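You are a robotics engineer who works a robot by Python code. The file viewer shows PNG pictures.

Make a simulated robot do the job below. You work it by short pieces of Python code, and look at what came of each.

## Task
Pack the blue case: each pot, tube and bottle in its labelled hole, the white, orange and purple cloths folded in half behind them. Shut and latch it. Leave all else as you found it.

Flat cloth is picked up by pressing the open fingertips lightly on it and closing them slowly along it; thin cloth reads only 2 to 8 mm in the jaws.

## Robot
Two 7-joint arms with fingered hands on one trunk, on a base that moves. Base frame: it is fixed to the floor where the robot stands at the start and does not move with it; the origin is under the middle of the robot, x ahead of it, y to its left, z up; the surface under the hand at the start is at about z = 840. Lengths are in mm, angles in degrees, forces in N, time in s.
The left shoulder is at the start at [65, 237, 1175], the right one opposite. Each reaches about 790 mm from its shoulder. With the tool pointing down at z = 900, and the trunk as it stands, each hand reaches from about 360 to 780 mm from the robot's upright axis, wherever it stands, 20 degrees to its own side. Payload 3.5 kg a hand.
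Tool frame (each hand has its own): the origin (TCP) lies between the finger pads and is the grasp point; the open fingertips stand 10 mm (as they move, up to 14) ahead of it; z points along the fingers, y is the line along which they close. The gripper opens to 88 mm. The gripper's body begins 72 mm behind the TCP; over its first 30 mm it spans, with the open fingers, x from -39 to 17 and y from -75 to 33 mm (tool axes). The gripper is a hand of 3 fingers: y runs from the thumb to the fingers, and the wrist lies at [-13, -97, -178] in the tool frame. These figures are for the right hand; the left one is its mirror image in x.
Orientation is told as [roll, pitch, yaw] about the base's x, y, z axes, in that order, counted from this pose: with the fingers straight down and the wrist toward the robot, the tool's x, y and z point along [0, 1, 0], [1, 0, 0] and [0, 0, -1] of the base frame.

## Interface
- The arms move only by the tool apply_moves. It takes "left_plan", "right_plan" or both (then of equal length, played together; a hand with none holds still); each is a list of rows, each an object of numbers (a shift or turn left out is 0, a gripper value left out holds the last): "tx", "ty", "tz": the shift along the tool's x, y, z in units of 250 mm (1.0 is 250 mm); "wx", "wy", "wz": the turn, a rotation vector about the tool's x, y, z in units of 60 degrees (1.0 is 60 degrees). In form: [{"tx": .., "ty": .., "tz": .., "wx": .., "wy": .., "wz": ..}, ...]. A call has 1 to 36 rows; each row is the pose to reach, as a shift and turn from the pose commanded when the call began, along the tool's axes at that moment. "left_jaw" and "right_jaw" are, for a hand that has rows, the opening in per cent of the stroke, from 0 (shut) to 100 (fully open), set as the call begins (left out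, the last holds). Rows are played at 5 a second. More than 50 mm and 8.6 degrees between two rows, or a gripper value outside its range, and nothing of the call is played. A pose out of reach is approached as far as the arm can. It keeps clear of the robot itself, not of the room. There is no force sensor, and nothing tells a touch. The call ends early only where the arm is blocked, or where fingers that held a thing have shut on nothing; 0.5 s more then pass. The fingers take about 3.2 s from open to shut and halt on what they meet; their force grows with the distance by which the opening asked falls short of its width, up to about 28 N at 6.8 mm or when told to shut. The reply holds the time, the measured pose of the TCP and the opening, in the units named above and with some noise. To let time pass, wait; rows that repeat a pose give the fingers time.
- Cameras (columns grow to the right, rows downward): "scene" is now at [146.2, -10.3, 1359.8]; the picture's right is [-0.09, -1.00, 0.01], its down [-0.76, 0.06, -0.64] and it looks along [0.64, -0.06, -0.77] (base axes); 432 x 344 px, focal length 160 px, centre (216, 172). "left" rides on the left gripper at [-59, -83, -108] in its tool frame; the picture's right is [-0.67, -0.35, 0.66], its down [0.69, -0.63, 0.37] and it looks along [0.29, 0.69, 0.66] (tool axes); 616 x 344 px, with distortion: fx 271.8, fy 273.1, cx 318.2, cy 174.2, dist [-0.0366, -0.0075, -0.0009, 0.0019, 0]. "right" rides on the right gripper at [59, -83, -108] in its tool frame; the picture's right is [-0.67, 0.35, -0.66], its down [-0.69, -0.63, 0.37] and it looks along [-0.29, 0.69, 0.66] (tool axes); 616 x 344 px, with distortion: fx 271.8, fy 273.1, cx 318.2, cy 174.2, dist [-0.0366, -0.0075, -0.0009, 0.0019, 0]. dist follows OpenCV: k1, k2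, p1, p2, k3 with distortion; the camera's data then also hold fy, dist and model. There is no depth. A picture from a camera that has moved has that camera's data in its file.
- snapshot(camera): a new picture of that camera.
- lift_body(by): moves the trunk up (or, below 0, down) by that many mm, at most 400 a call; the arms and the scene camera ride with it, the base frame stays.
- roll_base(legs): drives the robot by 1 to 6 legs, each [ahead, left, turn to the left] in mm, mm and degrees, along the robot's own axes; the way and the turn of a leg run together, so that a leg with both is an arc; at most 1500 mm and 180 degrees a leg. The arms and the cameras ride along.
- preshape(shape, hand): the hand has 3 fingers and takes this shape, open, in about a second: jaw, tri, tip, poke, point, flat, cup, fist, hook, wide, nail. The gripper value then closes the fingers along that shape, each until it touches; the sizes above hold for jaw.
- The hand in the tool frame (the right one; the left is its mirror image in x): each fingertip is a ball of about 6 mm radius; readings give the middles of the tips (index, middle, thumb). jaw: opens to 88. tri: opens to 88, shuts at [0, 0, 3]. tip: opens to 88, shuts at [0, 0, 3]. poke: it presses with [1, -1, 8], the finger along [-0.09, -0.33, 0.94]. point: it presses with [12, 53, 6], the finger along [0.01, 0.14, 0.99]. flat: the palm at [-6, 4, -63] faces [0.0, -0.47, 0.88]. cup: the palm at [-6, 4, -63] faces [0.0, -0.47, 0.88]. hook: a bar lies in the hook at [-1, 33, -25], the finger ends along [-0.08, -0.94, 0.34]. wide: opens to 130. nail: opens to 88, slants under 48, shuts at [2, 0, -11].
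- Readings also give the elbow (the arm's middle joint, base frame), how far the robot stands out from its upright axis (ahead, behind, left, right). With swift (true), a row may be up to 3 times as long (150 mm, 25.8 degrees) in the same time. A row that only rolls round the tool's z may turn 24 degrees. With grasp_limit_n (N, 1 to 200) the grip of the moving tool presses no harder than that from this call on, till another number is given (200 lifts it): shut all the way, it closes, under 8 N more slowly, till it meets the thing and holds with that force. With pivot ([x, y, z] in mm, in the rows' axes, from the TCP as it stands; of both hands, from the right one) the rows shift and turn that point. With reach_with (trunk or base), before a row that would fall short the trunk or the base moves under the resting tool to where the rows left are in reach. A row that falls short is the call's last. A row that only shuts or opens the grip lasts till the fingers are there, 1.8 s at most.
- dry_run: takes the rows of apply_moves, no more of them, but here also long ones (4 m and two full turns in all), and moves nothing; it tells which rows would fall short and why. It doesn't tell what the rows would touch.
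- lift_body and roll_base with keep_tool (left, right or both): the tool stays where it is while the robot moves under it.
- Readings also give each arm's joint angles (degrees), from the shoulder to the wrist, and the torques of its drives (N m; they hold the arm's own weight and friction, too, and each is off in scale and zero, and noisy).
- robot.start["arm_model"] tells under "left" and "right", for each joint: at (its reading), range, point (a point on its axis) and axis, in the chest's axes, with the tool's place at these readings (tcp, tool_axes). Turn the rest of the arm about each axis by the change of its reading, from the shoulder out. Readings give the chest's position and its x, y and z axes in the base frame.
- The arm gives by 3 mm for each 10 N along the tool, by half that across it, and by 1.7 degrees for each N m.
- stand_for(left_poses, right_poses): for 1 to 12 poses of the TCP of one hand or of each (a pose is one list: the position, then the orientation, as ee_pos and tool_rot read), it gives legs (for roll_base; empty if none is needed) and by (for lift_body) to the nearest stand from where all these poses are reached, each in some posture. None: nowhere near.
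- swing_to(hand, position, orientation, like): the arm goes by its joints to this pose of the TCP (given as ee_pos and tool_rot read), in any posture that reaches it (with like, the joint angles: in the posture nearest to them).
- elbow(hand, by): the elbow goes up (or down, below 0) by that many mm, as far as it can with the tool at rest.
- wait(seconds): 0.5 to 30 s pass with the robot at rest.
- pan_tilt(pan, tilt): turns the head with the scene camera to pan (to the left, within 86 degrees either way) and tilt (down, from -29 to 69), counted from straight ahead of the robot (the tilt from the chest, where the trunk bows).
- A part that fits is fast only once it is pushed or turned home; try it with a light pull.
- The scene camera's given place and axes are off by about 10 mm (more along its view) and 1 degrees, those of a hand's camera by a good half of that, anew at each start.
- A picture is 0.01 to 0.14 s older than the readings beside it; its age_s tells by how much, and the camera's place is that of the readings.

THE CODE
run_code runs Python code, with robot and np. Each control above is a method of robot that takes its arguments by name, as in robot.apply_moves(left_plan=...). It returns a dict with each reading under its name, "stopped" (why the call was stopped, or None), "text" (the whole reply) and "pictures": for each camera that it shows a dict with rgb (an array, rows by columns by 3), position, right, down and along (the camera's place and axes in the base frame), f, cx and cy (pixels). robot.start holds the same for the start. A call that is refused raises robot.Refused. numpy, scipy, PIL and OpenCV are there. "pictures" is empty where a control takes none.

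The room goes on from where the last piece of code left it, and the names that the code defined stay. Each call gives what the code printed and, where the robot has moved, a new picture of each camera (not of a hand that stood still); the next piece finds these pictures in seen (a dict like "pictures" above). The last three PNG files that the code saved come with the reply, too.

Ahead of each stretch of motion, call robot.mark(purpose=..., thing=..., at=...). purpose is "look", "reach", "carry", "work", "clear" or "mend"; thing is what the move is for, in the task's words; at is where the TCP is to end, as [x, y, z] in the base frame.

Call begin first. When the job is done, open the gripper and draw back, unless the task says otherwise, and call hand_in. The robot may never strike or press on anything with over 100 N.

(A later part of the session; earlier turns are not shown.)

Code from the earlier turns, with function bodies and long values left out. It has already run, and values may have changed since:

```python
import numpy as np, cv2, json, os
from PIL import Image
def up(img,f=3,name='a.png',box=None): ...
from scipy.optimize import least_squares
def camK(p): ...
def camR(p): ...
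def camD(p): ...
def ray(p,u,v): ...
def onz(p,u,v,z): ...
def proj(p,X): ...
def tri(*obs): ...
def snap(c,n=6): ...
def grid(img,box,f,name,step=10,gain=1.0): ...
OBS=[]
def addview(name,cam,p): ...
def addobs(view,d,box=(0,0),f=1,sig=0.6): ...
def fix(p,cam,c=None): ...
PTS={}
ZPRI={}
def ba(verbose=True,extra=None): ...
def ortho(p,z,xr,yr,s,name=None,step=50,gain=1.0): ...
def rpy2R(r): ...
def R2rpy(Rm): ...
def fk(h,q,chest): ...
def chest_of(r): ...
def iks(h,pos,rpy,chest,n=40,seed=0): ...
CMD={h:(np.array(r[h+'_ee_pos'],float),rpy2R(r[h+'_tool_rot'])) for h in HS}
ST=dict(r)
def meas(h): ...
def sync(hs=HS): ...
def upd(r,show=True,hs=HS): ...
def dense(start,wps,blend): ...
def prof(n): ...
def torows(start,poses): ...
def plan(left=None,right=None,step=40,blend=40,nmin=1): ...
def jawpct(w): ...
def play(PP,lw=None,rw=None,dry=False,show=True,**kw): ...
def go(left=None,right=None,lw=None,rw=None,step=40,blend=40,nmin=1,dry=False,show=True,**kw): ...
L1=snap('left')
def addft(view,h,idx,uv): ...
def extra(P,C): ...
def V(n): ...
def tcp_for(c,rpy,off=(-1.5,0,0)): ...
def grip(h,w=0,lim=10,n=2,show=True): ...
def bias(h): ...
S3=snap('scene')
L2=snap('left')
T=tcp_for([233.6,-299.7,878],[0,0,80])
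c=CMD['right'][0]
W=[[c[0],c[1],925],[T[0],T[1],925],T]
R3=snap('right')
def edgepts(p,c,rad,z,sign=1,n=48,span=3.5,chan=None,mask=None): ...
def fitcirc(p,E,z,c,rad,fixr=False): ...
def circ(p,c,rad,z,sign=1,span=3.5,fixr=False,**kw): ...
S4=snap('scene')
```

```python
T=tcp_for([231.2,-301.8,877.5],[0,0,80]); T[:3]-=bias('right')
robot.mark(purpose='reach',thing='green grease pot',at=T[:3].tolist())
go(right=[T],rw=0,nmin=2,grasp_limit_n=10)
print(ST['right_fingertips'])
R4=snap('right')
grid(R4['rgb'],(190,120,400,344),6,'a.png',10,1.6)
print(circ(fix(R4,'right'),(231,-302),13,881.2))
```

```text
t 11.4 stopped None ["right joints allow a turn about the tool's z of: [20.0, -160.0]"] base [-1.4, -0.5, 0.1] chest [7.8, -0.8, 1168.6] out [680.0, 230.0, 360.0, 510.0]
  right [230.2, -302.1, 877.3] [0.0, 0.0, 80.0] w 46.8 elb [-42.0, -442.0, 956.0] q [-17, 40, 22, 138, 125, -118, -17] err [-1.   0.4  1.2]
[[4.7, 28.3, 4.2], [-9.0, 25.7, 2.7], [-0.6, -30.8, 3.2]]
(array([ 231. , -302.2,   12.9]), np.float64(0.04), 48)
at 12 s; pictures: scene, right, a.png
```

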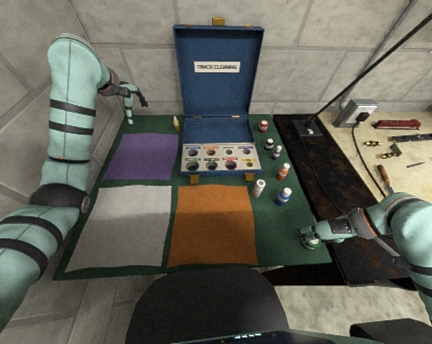

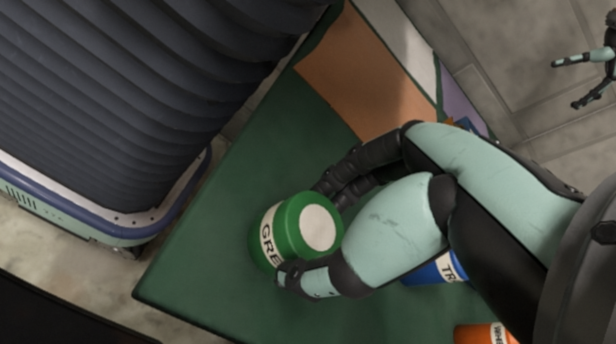

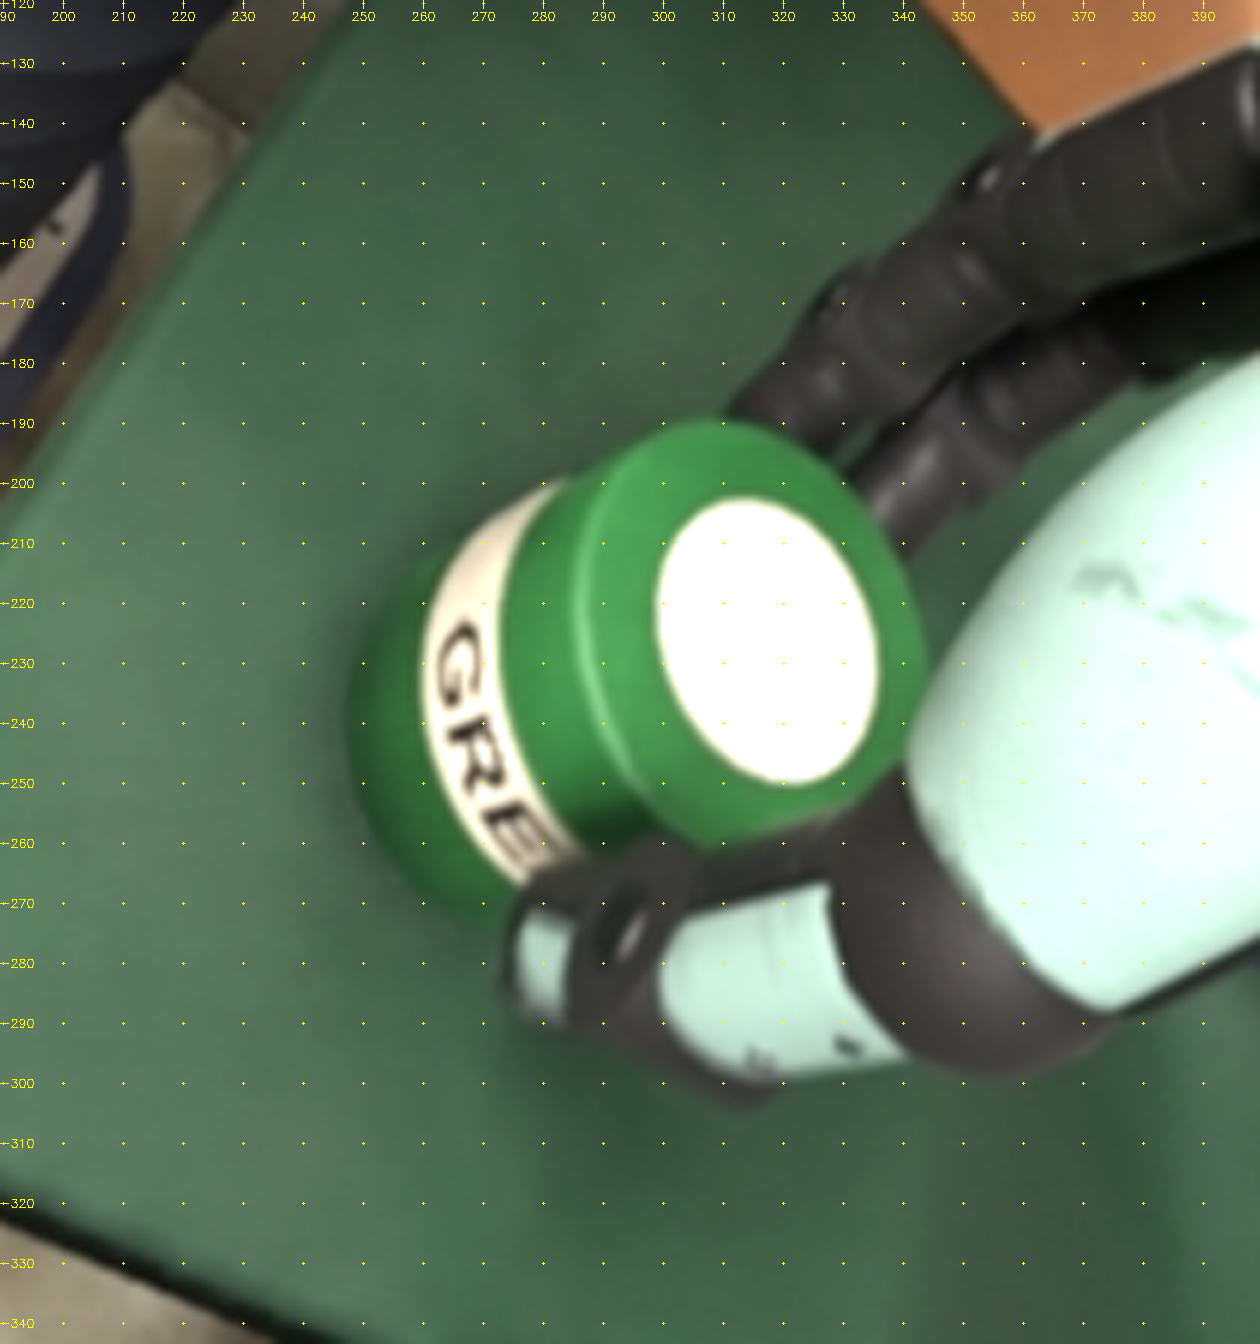

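```python
grip('right',0,10,1)
R4=snap('right',3); c4=circ(fix(R4,'right'),(231,-302),13,881.2); print(c4)
p,Rm=meas('right'); OFF=Rm.T@(np.r_[c4[0][:2],881.2]-p); print('top in tool',OFF)
c=CMD['right'][0]
T=tcp_for([520.5,33.9,935],[0,0,80],(OFF[0],OFF[1],0)); T[:3]-=bias('right')
W=[[c[0],c[1],975],[400,-130,985,0,0,80],[T[0],T[1],975],T]
go(right=W,dry=True)
if 36<ST['right_grip_width']<46:
    robot.mark(purpose='carry',thing='green grease pot',at=T[:3].tolist())
    go(right=W,blend=50)
    R5=snap('right');addview('R5','right',R5)
    grid(R5['rgb'],(120,60,420,344),5,'a.png',10,1.3)
    print(ST['right_fingertips'])
```

```text
t 12.4 stopped None ["right joints allow a turn about the tool's z of: [20.0, -160.0]"] base [-1.4, -0.5, 0.1] chest [7.9, -0.9, 1168.5] out [680.0, 230.0, 360.0, 510.0]
  right [230.3, -302.1, 877.1] [0.0, 0.0, 80.0] w 35.2 elb [-42.0, -442.0, 956.0] q [-17, 40, 22, 138, 125, -118, -17] err [-0.9  0.4  1. ]
tips [[5.8, 22.2, 2.5], [-9.8, 21.5, 3.2], [-0.2, -26.7, 2.1]]
(array([ 230.8, -302.9,   12.9]), np.float64(0.09), 48)
top in tool [-0.6 -0.7 -4.1]
['every row is in reach']
at 12 s; pictures: scene, right
```

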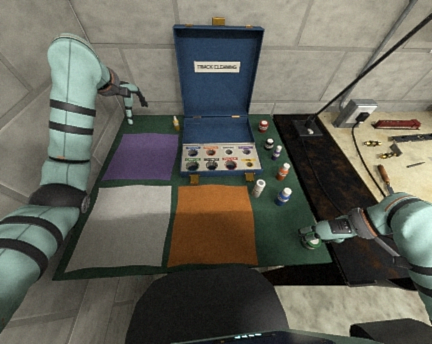

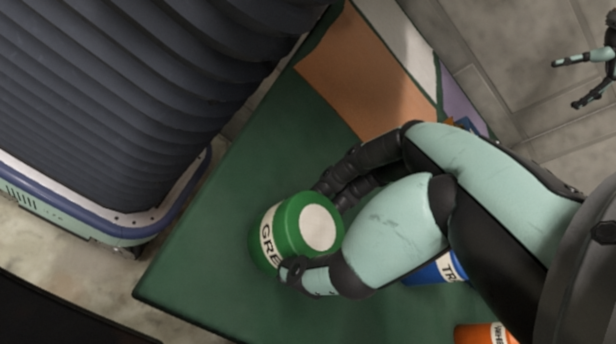

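```python
robot.mark(purpose='carry',thing='green grease pot',at=T[:3].tolist())
go(right=W,blend=50)
R5=snap('right');addview('R5','right',R5)
grid(R5['rgb'],(120,60,420,344),5,'a.png',10,1.3)
print(ST['right_fingertips'])
```

```text
t 16.5 stopped None ["right joints allow a turn about the tool's z of: [110.0, -60.0]"] base [-1.4, -0.5, 0.1] chest [9.8, 0.5, 1168.8] out [680.0, 230.0, 360.0, 320.0]
  right [519.4, 35.1, 935.1] [0.0, 0.1, 80.0] w 33.6 elb [321.0, -253.0, 1015.0] q [61, 16, -31, 81, 93, -99, 2] err [-1.4  0.8  1.1]
[[4.5, 22.2, 3.1], [-10.1, 19.8, 2.4], [0.2, -26.2, 2.3]]
at 17 s; pictures: scene, right, a.png
```

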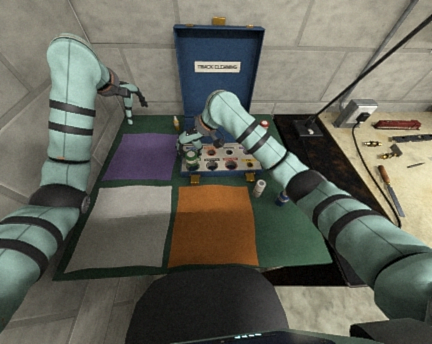

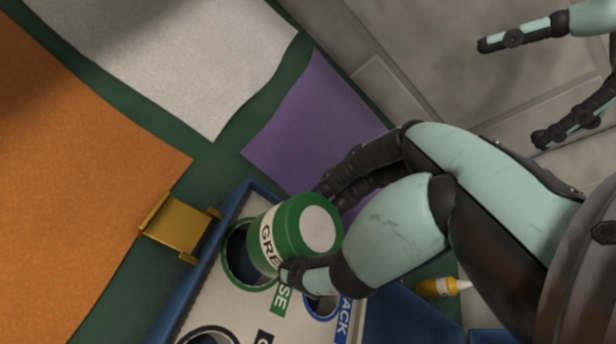

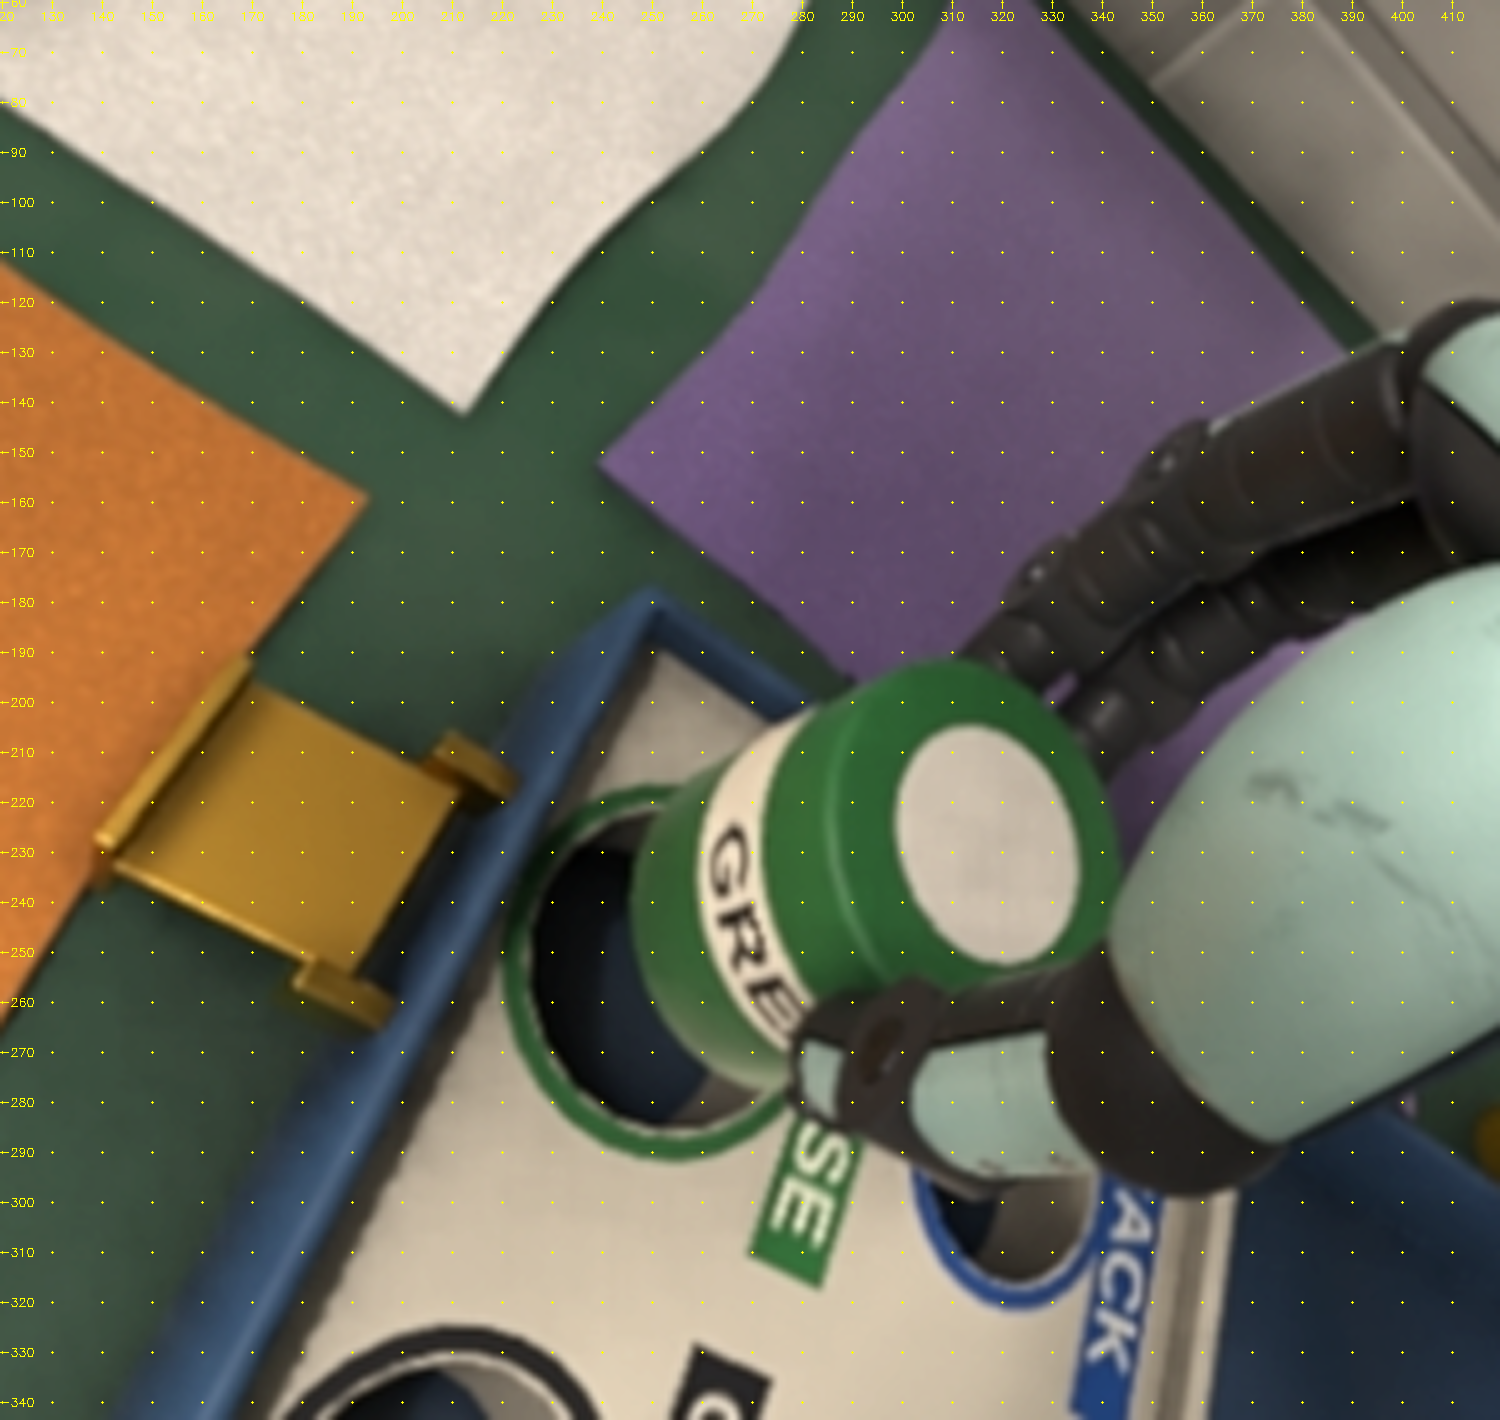

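```python
RING=dict(grease=25.8,graphite=22.8,polish=24.3,oil=15.8,track=21.3,wheels=19.8,swabs=18.3,contact=16.8)
def ringfit(view,names,add=True,show=None):
    p=V(view); out={}
    for k in names:
        X=PTS['h_'+k]; ch=(lambda im:im[...,2]) if k in('oil','wheels','polish','swabs') else (lambda im:im[...,0])
        try: x,m,n=circ(p,X,RING[k],X[2],sign=(1 if k=='swabs' else -1),span=2.5,chan=ch)
        except Exception as e: print(view,k,'fail'); continue
        print(view,k,np.round(x,2).tolist(),m,n,'d',x[:2]-X[:2]); out[k]=x
        if add and n>=18 and abs(x[2]-RING[k])<1: addobs(view,{'h_'+k:tuple(proj(p,[x[0],x[1],X[2]])[0])},sig=.3 if n>30 else .5)
    return out
ringfit('R0',['wheels','graphite','swabs','polish','contact','oil'])
ringfit('L0',['track','wheels','swabs','grease','graphite'])
ringfit('L1',['track']); ringfit('R5',['grease','track'])
addobs('R5',dict(oFL=(369,497),wFR=(464,417),pNR=(596,461),cFL=(652,596)),(120,60),5,.6)
addobs('R5',dict(wFL=(298.6,31),pNL=(314,46.5)),sig=1)
OBS[:]=[o for o in OBS if o[1] not in('cFL','cFR')]
for k in('oFL','pNR'): ZPRI[k]=(841.3,3)
ba(extra=extra)
```

```text
R0 wheels [585.78, -40.16, 19.74] 0.2 38 d [0.5 0. ]
R0 graphite [519.28, -38.32, 22.63] 0.09 42 d [ 0.1 -0.1]
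R0 swabs [583.38, -112.45, 18.49] 0.19 36 d [ 0.1 -0.3]
R0 polish [517.13, -110.53, 24.18] 0.09 41 d [ 0.9 -0.4]
R0 contact [581.25, -184.76, 16.72] 0.15 40 d [ 0.6 -0.2]
R0 oil [514.93, -182.87, 15.91] 0.19 39 d [ 0.6 -0.4]
L0 track [588.14, 32.76, 21.19] 0.25 38 d [0.8 0.8]
L0 wheels [585.85, -39.48, 19.68] 0.19 38 d [0.5 0.7]
L0 swabs [583.84, -111.42, 18.4] 0.27 37 d [0.6 0.7]
L0 grease [521.99, 34.34, 25.71] 0.15 36 d [1.5 0.5]
L0 graphite [519.81, -37.68, 22.53] 0.16 43 d [0.7 0.6]
L1 track [588.42, 31.56, 21.11] 0.11 42 d [ 1.1 -0.4]
R5 grease [520.89, 33.15, 25.97] 0.06 23 d [ 0.4 -0.7]
R5 track [587.54, 30.97, 21.21] 0.07 17 d [ 0.2 -1. ]
scene [-2.13, -2.99, 9.65, 0.42, 1.19, -0.53]
left [-3.37, 2.03, -11.56, 0.15, 0.29, 0.63]
right [0.47, -1.62, -3.13, 0.01, -0.02, 0.43]
h_track [587.5  31.7 870.9] sd [1.  0.8 1.1]
h_wheels [585.2 -40.6 870.9] sd [1.  0.8 1.1]
h_swabs [ 583.1 -112.7  870.8] sd [1.  0.8 1.1]
h_contact [ 580.9 -185.   870.9] sd [1.1 0.8 1.1]
h_grease [521.2  33.4 870.8] sd [0.9 0.8 1.1]
h_graphite [519.  -38.7 870.9] sd [0.9 0.8 1. ]
h_polish [ 516.8 -110.8  870.8] sd [0.9 0.7 1.1]
h_oil [ 514.6 -183.   870.9] sd [0.9 0.7 1.1]
t_red [ 742.9 -299.3  886. ] sd [5.1 1.9 4. ]
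t_black [ 624.9 -293.7  883.5] sd [3.5 1.5 3.6]
t_purple [ 561.2 -303.5  908.5] sd [2.7 1.5 3.3]
t_orange [ 466.1 -295.8  916.7] sd [1.5 1.1 2.6]
t_white [ 400.6 -186.6  920. ] sd [0.8 0.7 1.6]
t_blue [ 365.7 -261.5  921.3] sd [0.7 0.6 1.1]
t_oil [771.3 107.2 912.3] sd [2.7 1.1 2.5]
hingeR [ 800.8 -175.   880.2] sd [2.8 1.2 2.1]
hingeL [804.7   8.9 880.7] sd [2.5 1.2 2.2]
oFR [ 436.7 -162.5  841.7] sd [0.9 0.8 1.3]
pFR [732.9 100.2 841.5] sd [1.7 1.2 1.4]
pFL [750.2 349.1 841.3] sd [2.3 2.3 1.5]
pNL [497.2 366.9 841.1] sd [1.8 2.4 1.3]
pNR [481.  118.5 842.3] sd [1.  1.4 1.5]
wFL [466.3 364.  842.1] sd [1.7 2.3 1.3]
wFR [457.8 110.5 841.5] sd [1.  1.2 1.2]
wNR [204.3 121.2 841.3] sd [1.2 1.6 1.3]
oFL [452.9  87.5 840.8] sd [0.9 1.2 1.4]
oNL [200.2 106.4 841.1] sd [1.1 1.6 1.3]
t_green [ 292.6 -226.8  881.6] sd [0.8 0.7 1.3]
oNR [ 184.2 -143.6  841.2] sd [0.9 1.  1.2]
rms 0.24621767161220912 []
at 17 s; pictures: none, as the robot has not moved
```

```python
def overlay(p,circles,box,f,name,gain=1.4):
    x0,y0,x1,y1=box
    im=np.clip(p['rgb'][y0:y1,x0:x1]*float(gain),0,255).astype(np.uint8); im=cv2.resize(im,None,fx=f,fy=f,interpolation=cv2.INTER_CUBIC)
    for (c,rad,col) in circles:
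        a=np.linspace(0,2*np.pi,72); X=np.stack([c[0]+rad*np.cos(a),c[1]+rad*np.sin(a),np.full_like(a,c[2])],1)
        for u,v in (proj(p,X)+.5-[x0,y0])*f: cv2.circle(im,(int(round(u)),int(round(v))),1,col,-1)
    if name: Image.fromarray(im).save(name)
    return im
p,Rm=meas('right'); zt=p[2]+4.1
x,m,n=circ(V('R5'),p+Rm@OFF,12.9,zt); print(x,m,n,Rm.T@(np.r_[x[:2],zt]-p))
Y=(255,255,0);M=(255,0,255)
a=overlay(V('R5'),[((x[0],x[1],zt),12.9,M),((x[0],x[1],zt-.5),20.7,Y),((x[0],x[1],zt-41),20.3,Y),((520.9,33.2,870.8),22.3,M)],(210,180,360,300),6,None,1.8)
b=overlay(fix(R4,'right'),[((230.8,-302.9,881.2),12.9,M),((230.8,-302.9,880.7),20.7,Y),((230.8,-302.9,840.2),20.3,Y)],(210,180,360,300),6,None,1.8)
Image.fromarray(np.hstack([a,b])).save('a.png')
```

```text
[520.1  33.8  12.9] 0.01 48 [-1.  -1.2 -4.1]
at 17 s; pictures: a.png
```

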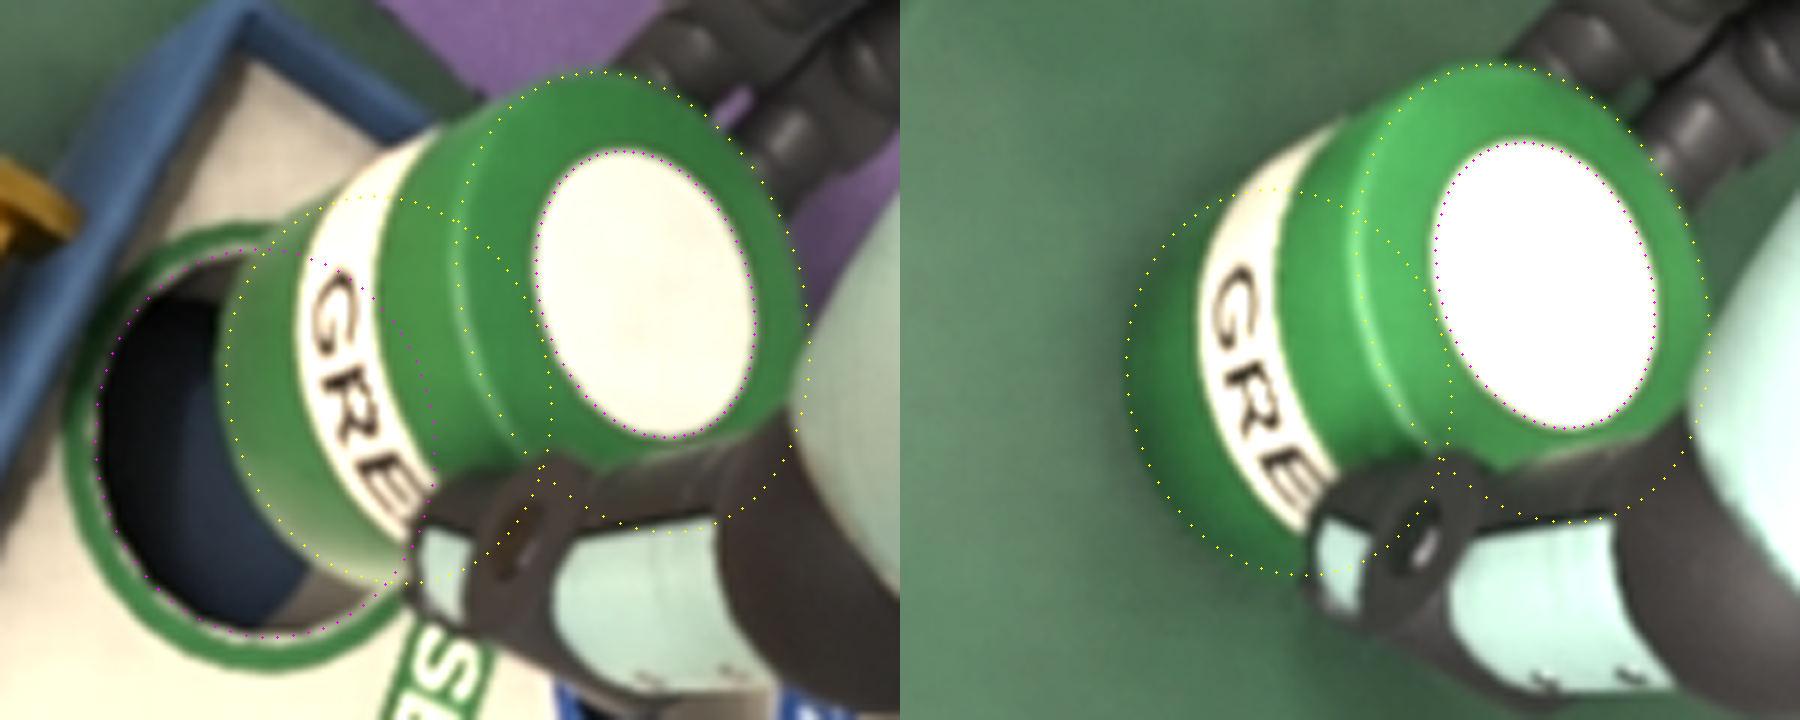

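```python
def rel(h,d,**kw):
    p,Rm=CMD[h]; d=np.atleast_2d(np.array(d,float)); W=[np.r_[p+x,R2rpy(Rm)] for x in d]; return go(**{h:W},**kw)
rel('right',[1.1,-0.3,-25],step=12)
R6=snap('right',4);addview('R6','right',R6)
p,Rm=meas('right'); zt=p[2]+4.1
x,m,n=circ(V('R6'),p+Rm@OFF,12.9,zt); print(x,m,n,Rm.T@(np.r_[x[:2],zt]-p))
ringfit('R6',['grease'],add=False)
overlay(V('R6'),[((x[0],x[1],zt),12.9,M),((x[0],x[1],zt-41),20.3,Y),((520.9,33.2,870.8),22.3,M)],(210,180,360,300),8,'a.png',1.8);
```

```text
t 17.4 stopped None ["right joints allow a turn about the tool's z of: [110.0, -60.0]"] base [-1.4, -0.5, 0.1] chest [9.8, 0.5, 1168.8] out [680.0, 230.0, 360.0, 320.0]
  right [521.1, 34.7, 909.9] [0.0, 0.1, 80.0] w 33.6 elb [314.0, -251.0, 1004.0] q [58, 15, -32, 79, 90, -96, -2] err [-0.8  0.7  0.9]
[521.9  33.6  12.9] 0.0 48 [-1.  -1.  -4.1]
R6 grease [520.97, 33.37, 25.95] 0.11 19 d [-0.2 -0. ]
at 17 s; pictures: scene, right, a.png
```

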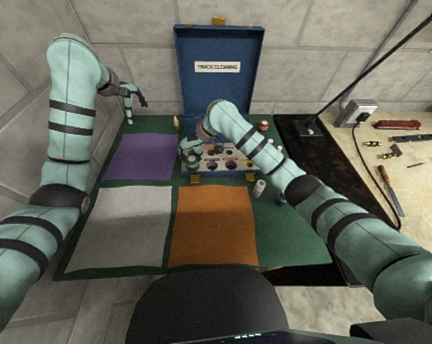

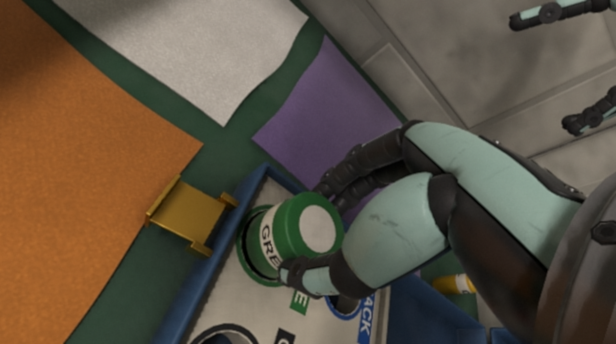

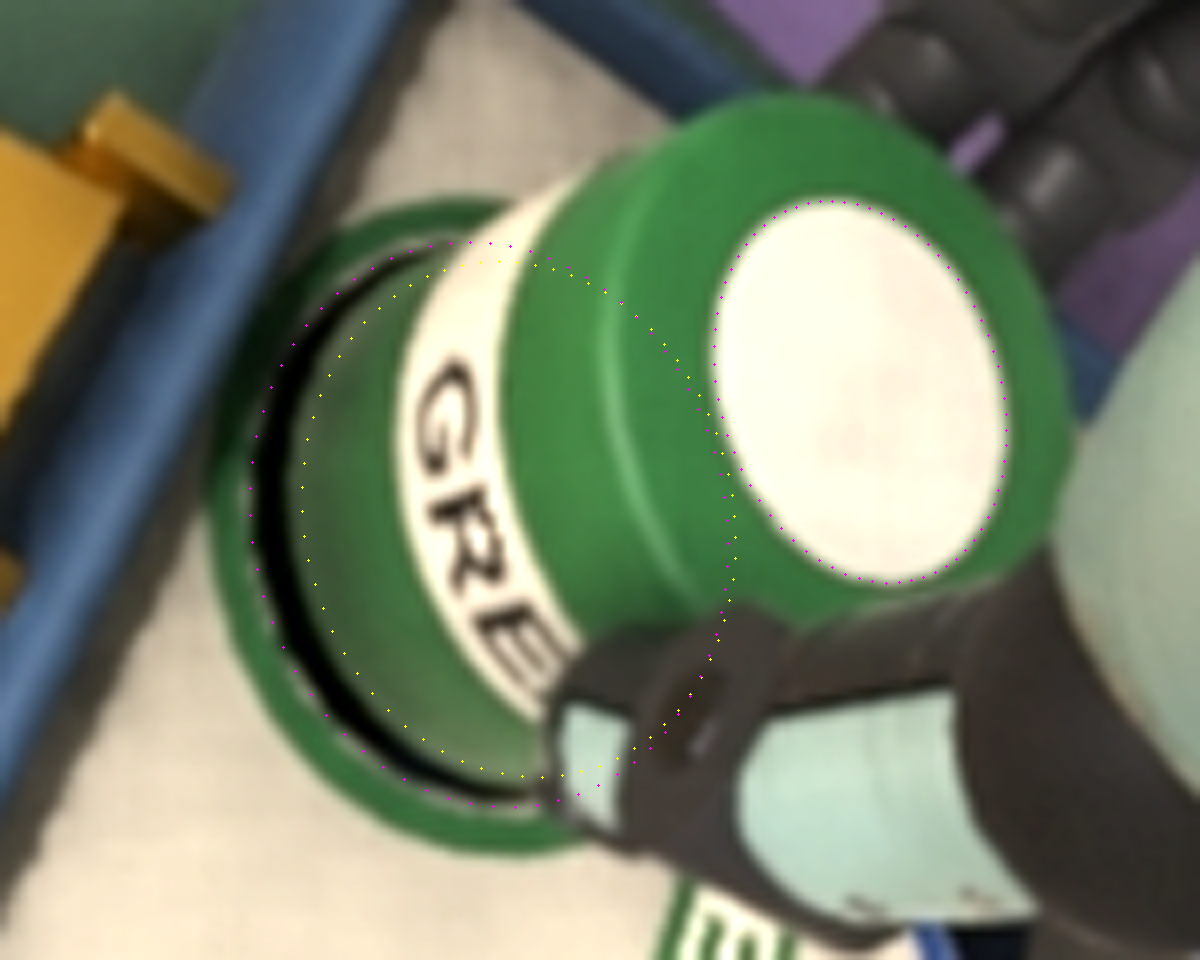

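```python
rel('right',[-0.3,0,-28.3],step=9)
R7=snap('right',3)
p,Rm=meas('right'); zt=p[2]+4.1
x,m,n=circ(fix(R7,'right'),p+Rm@OFF,12.9,zt); print(x,m,n,Rm.T@(np.r_[x[:2],zt]-p),ST['right_fingertips'])
grid(R7['rgb'],(200,160,400,320),6,'a.png',10,1.5)
```

```text
t 18.7 stopped None ["right joints allow a turn about the tool's z of: [100.0, -60.0]"] base [-1.4, -0.5, 0.1] chest [8.7, 0.5, 1169.0] out [680.0, 230.0, 360.0, 320.0]
  right [519.8, 35.4, 884.6] [0.0, 0.0, 80.0] w 33.6 elb [306.0, -249.0, 993.0] q [56, 14, -32, 77, 87, -93, -5] err [-1.8  1.4  3.9]
[521.2  34.7  13. ] 0.08 48 [-1.5 -0.4 -4.1] [[4.5, 22.2, 3.1], [-10.1, 19.8, 2.4], [-0.9, -27.8, 3.5]]
at 19 s; pictures: scene, right, a.png
```

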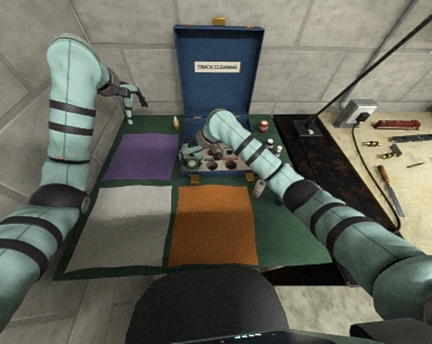

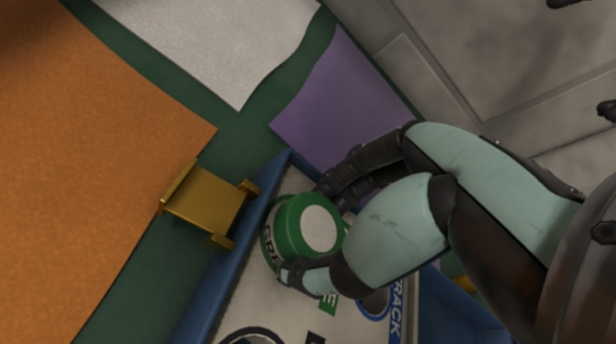

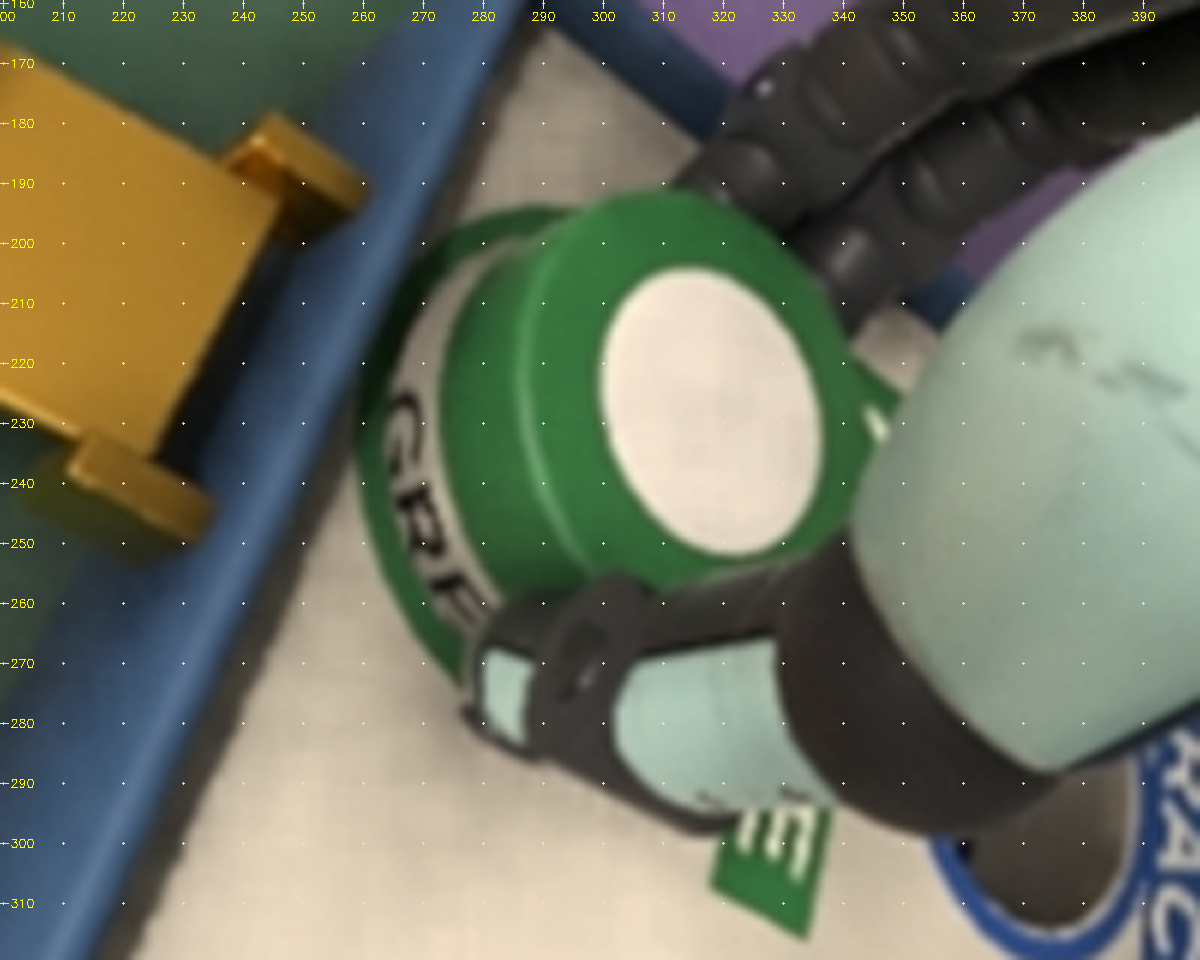

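```python
robot.mark(purpose='clear',thing='green grease pot',at=[520,35,960])
rel('right',[0,0,3],rw=50,nmin=4)
c=CMD['right'][0]
T=tcp_for([365.7,-261.5,950],[0,0,55]); T[:3]-=[-1.2,.8,1]
W=[[c[0],c[1],985],[T[0],T[1],985,0,0,55],T]
go(right=W,dry=True)
robot.mark(purpose='reach',thing='blue track bottle',at=T[:3].tolist())
go(right=W,blend=45)
R8=snap('right');addview('R8','right',R8)
x=PTS['t_blue']
overlay(V('R8'),[(x,11.2,M),(x-[0,0,15],11.2,M),(x-[0,0,22],15.8,Y),((x[0],x[1],840),15.8,Y)],(180,130,420,344),6,'a.png',1.3);
S5=snap('scene');grid(S5['rgb'],(165,105,345,285),7,'b.png',10,1.2)
```

```text
t 20.8 stopped None ["right joints allow a turn about the tool's z of: [110.0, -60.0]"] base [-1.4, -0.5, 0.1] chest [9.6, 0.5, 1168.8] out [680.0, 230.0, 360.0, 320.0]
  right [520.7, 34.6, 884.7] [0.0, 0.0, 80.0] w 51.2 elb [306.0, -250.0, 993.0] q [56, 14, -32, 77, 87, -93, -5] err [-0.9  0.6  1. ]
['every row is in reach']
t 24.5 stopped None ["right joints allow a turn about the tool's z of: [30.0, -250.0]"] base [-1.4, -0.5, 0.1] chest [9.0, -0.8, 1167.7] out [680.0, 230.0, 360.0, 570.0]
  right [364.5, -261.0, 950.1] [0.0, -0.2, 55.2] w 50.2 elb [103.0, -487.0, 997.0] q [11, 55, 6, 132, 109, -101, 17] err [-1.2  0.4  1.1]
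at 24 s; pictures: scene, right, a.png, b.png
```

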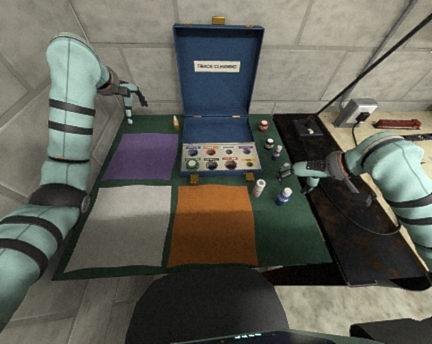

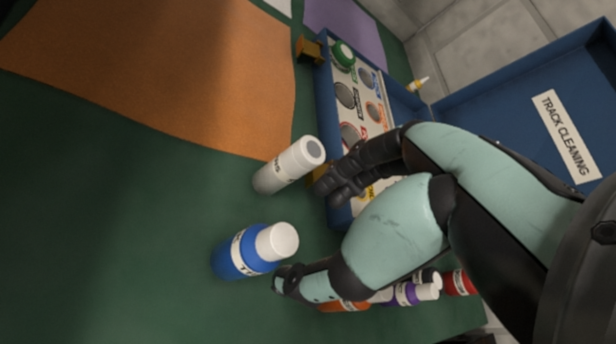

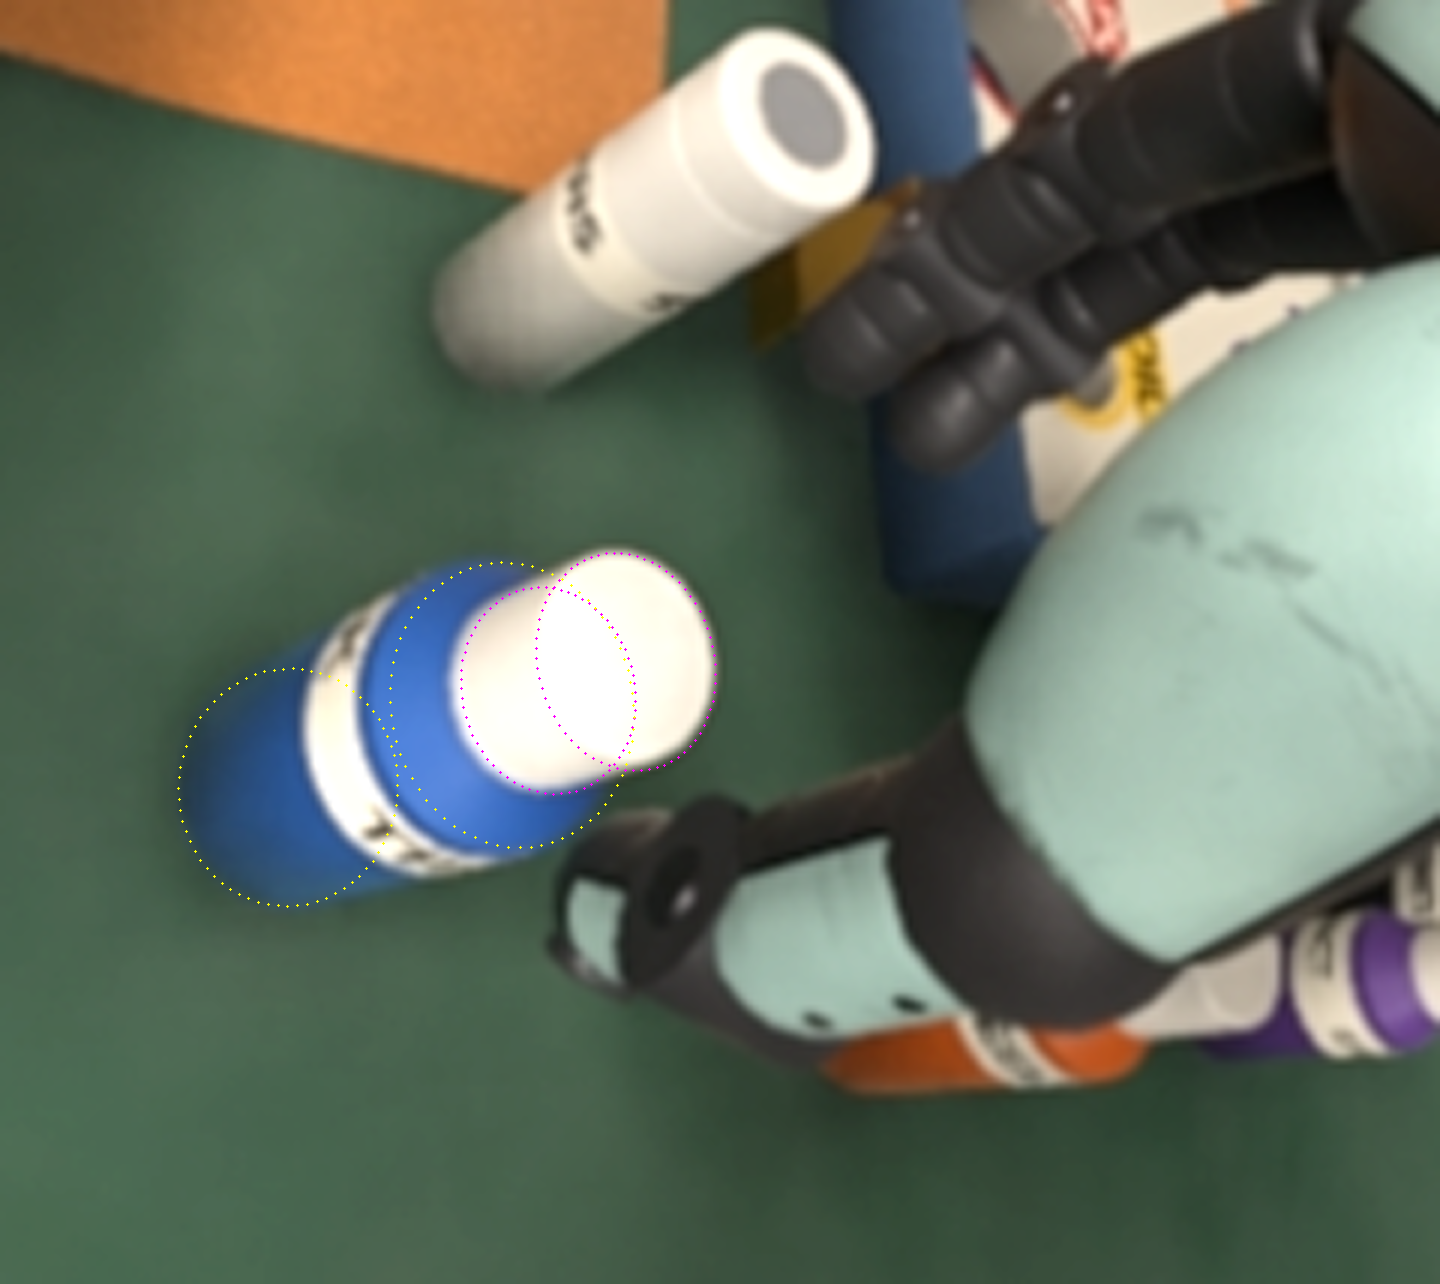

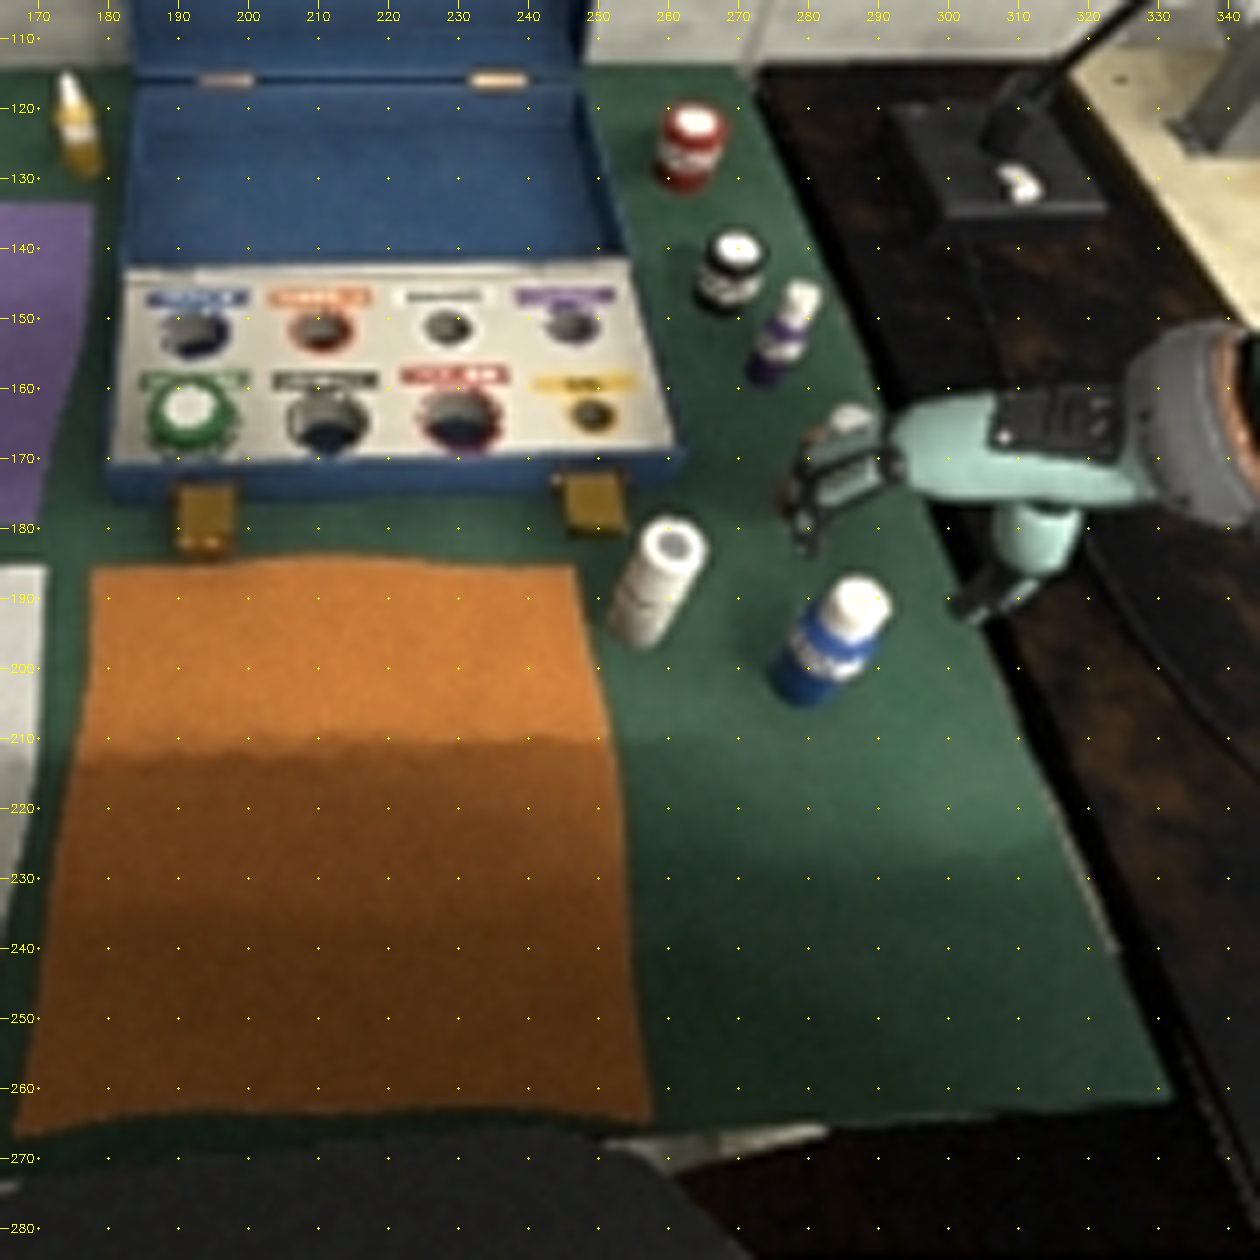

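```python
T=tcp_for([365.7,-261.3,890],[0,0,55],(-1.2,-1.2,0)); T[:3]-=bias('right')
robot.mark(purpose='reach',thing='blue track bottle',at=T[:3].tolist())
go(right=[T],rw=46,step=22)
R9=snap('right',3); x=PTS['t_blue']
overlay(fix(R9,'right'),[(x,11.2,M),(x-[0,0,15],11.2,M),((x[0],x[1],840),15.8,Y)],(200,150,420,320),6,'a.png',1.3);
```

```text
t 25.6 stopped None ["right joints allow a turn about the tool's z of: [120.0, -250.0]"] base [-1.4, -0.5, 0.1] chest [8.7, -0.8, 1168.2] out [680.0, 230.0, 360.0, 530.0]
  right [365.4, -259.1, 890.4] [0.0, -0.2, 55.2] w 45.2 elb [78.0, -456.0, 955.0] q [6, 46, 3, 129, 99, -100, 8] err [-1.2  1.   1.5]
at 26 s; pictures: scene, right, a.png
```

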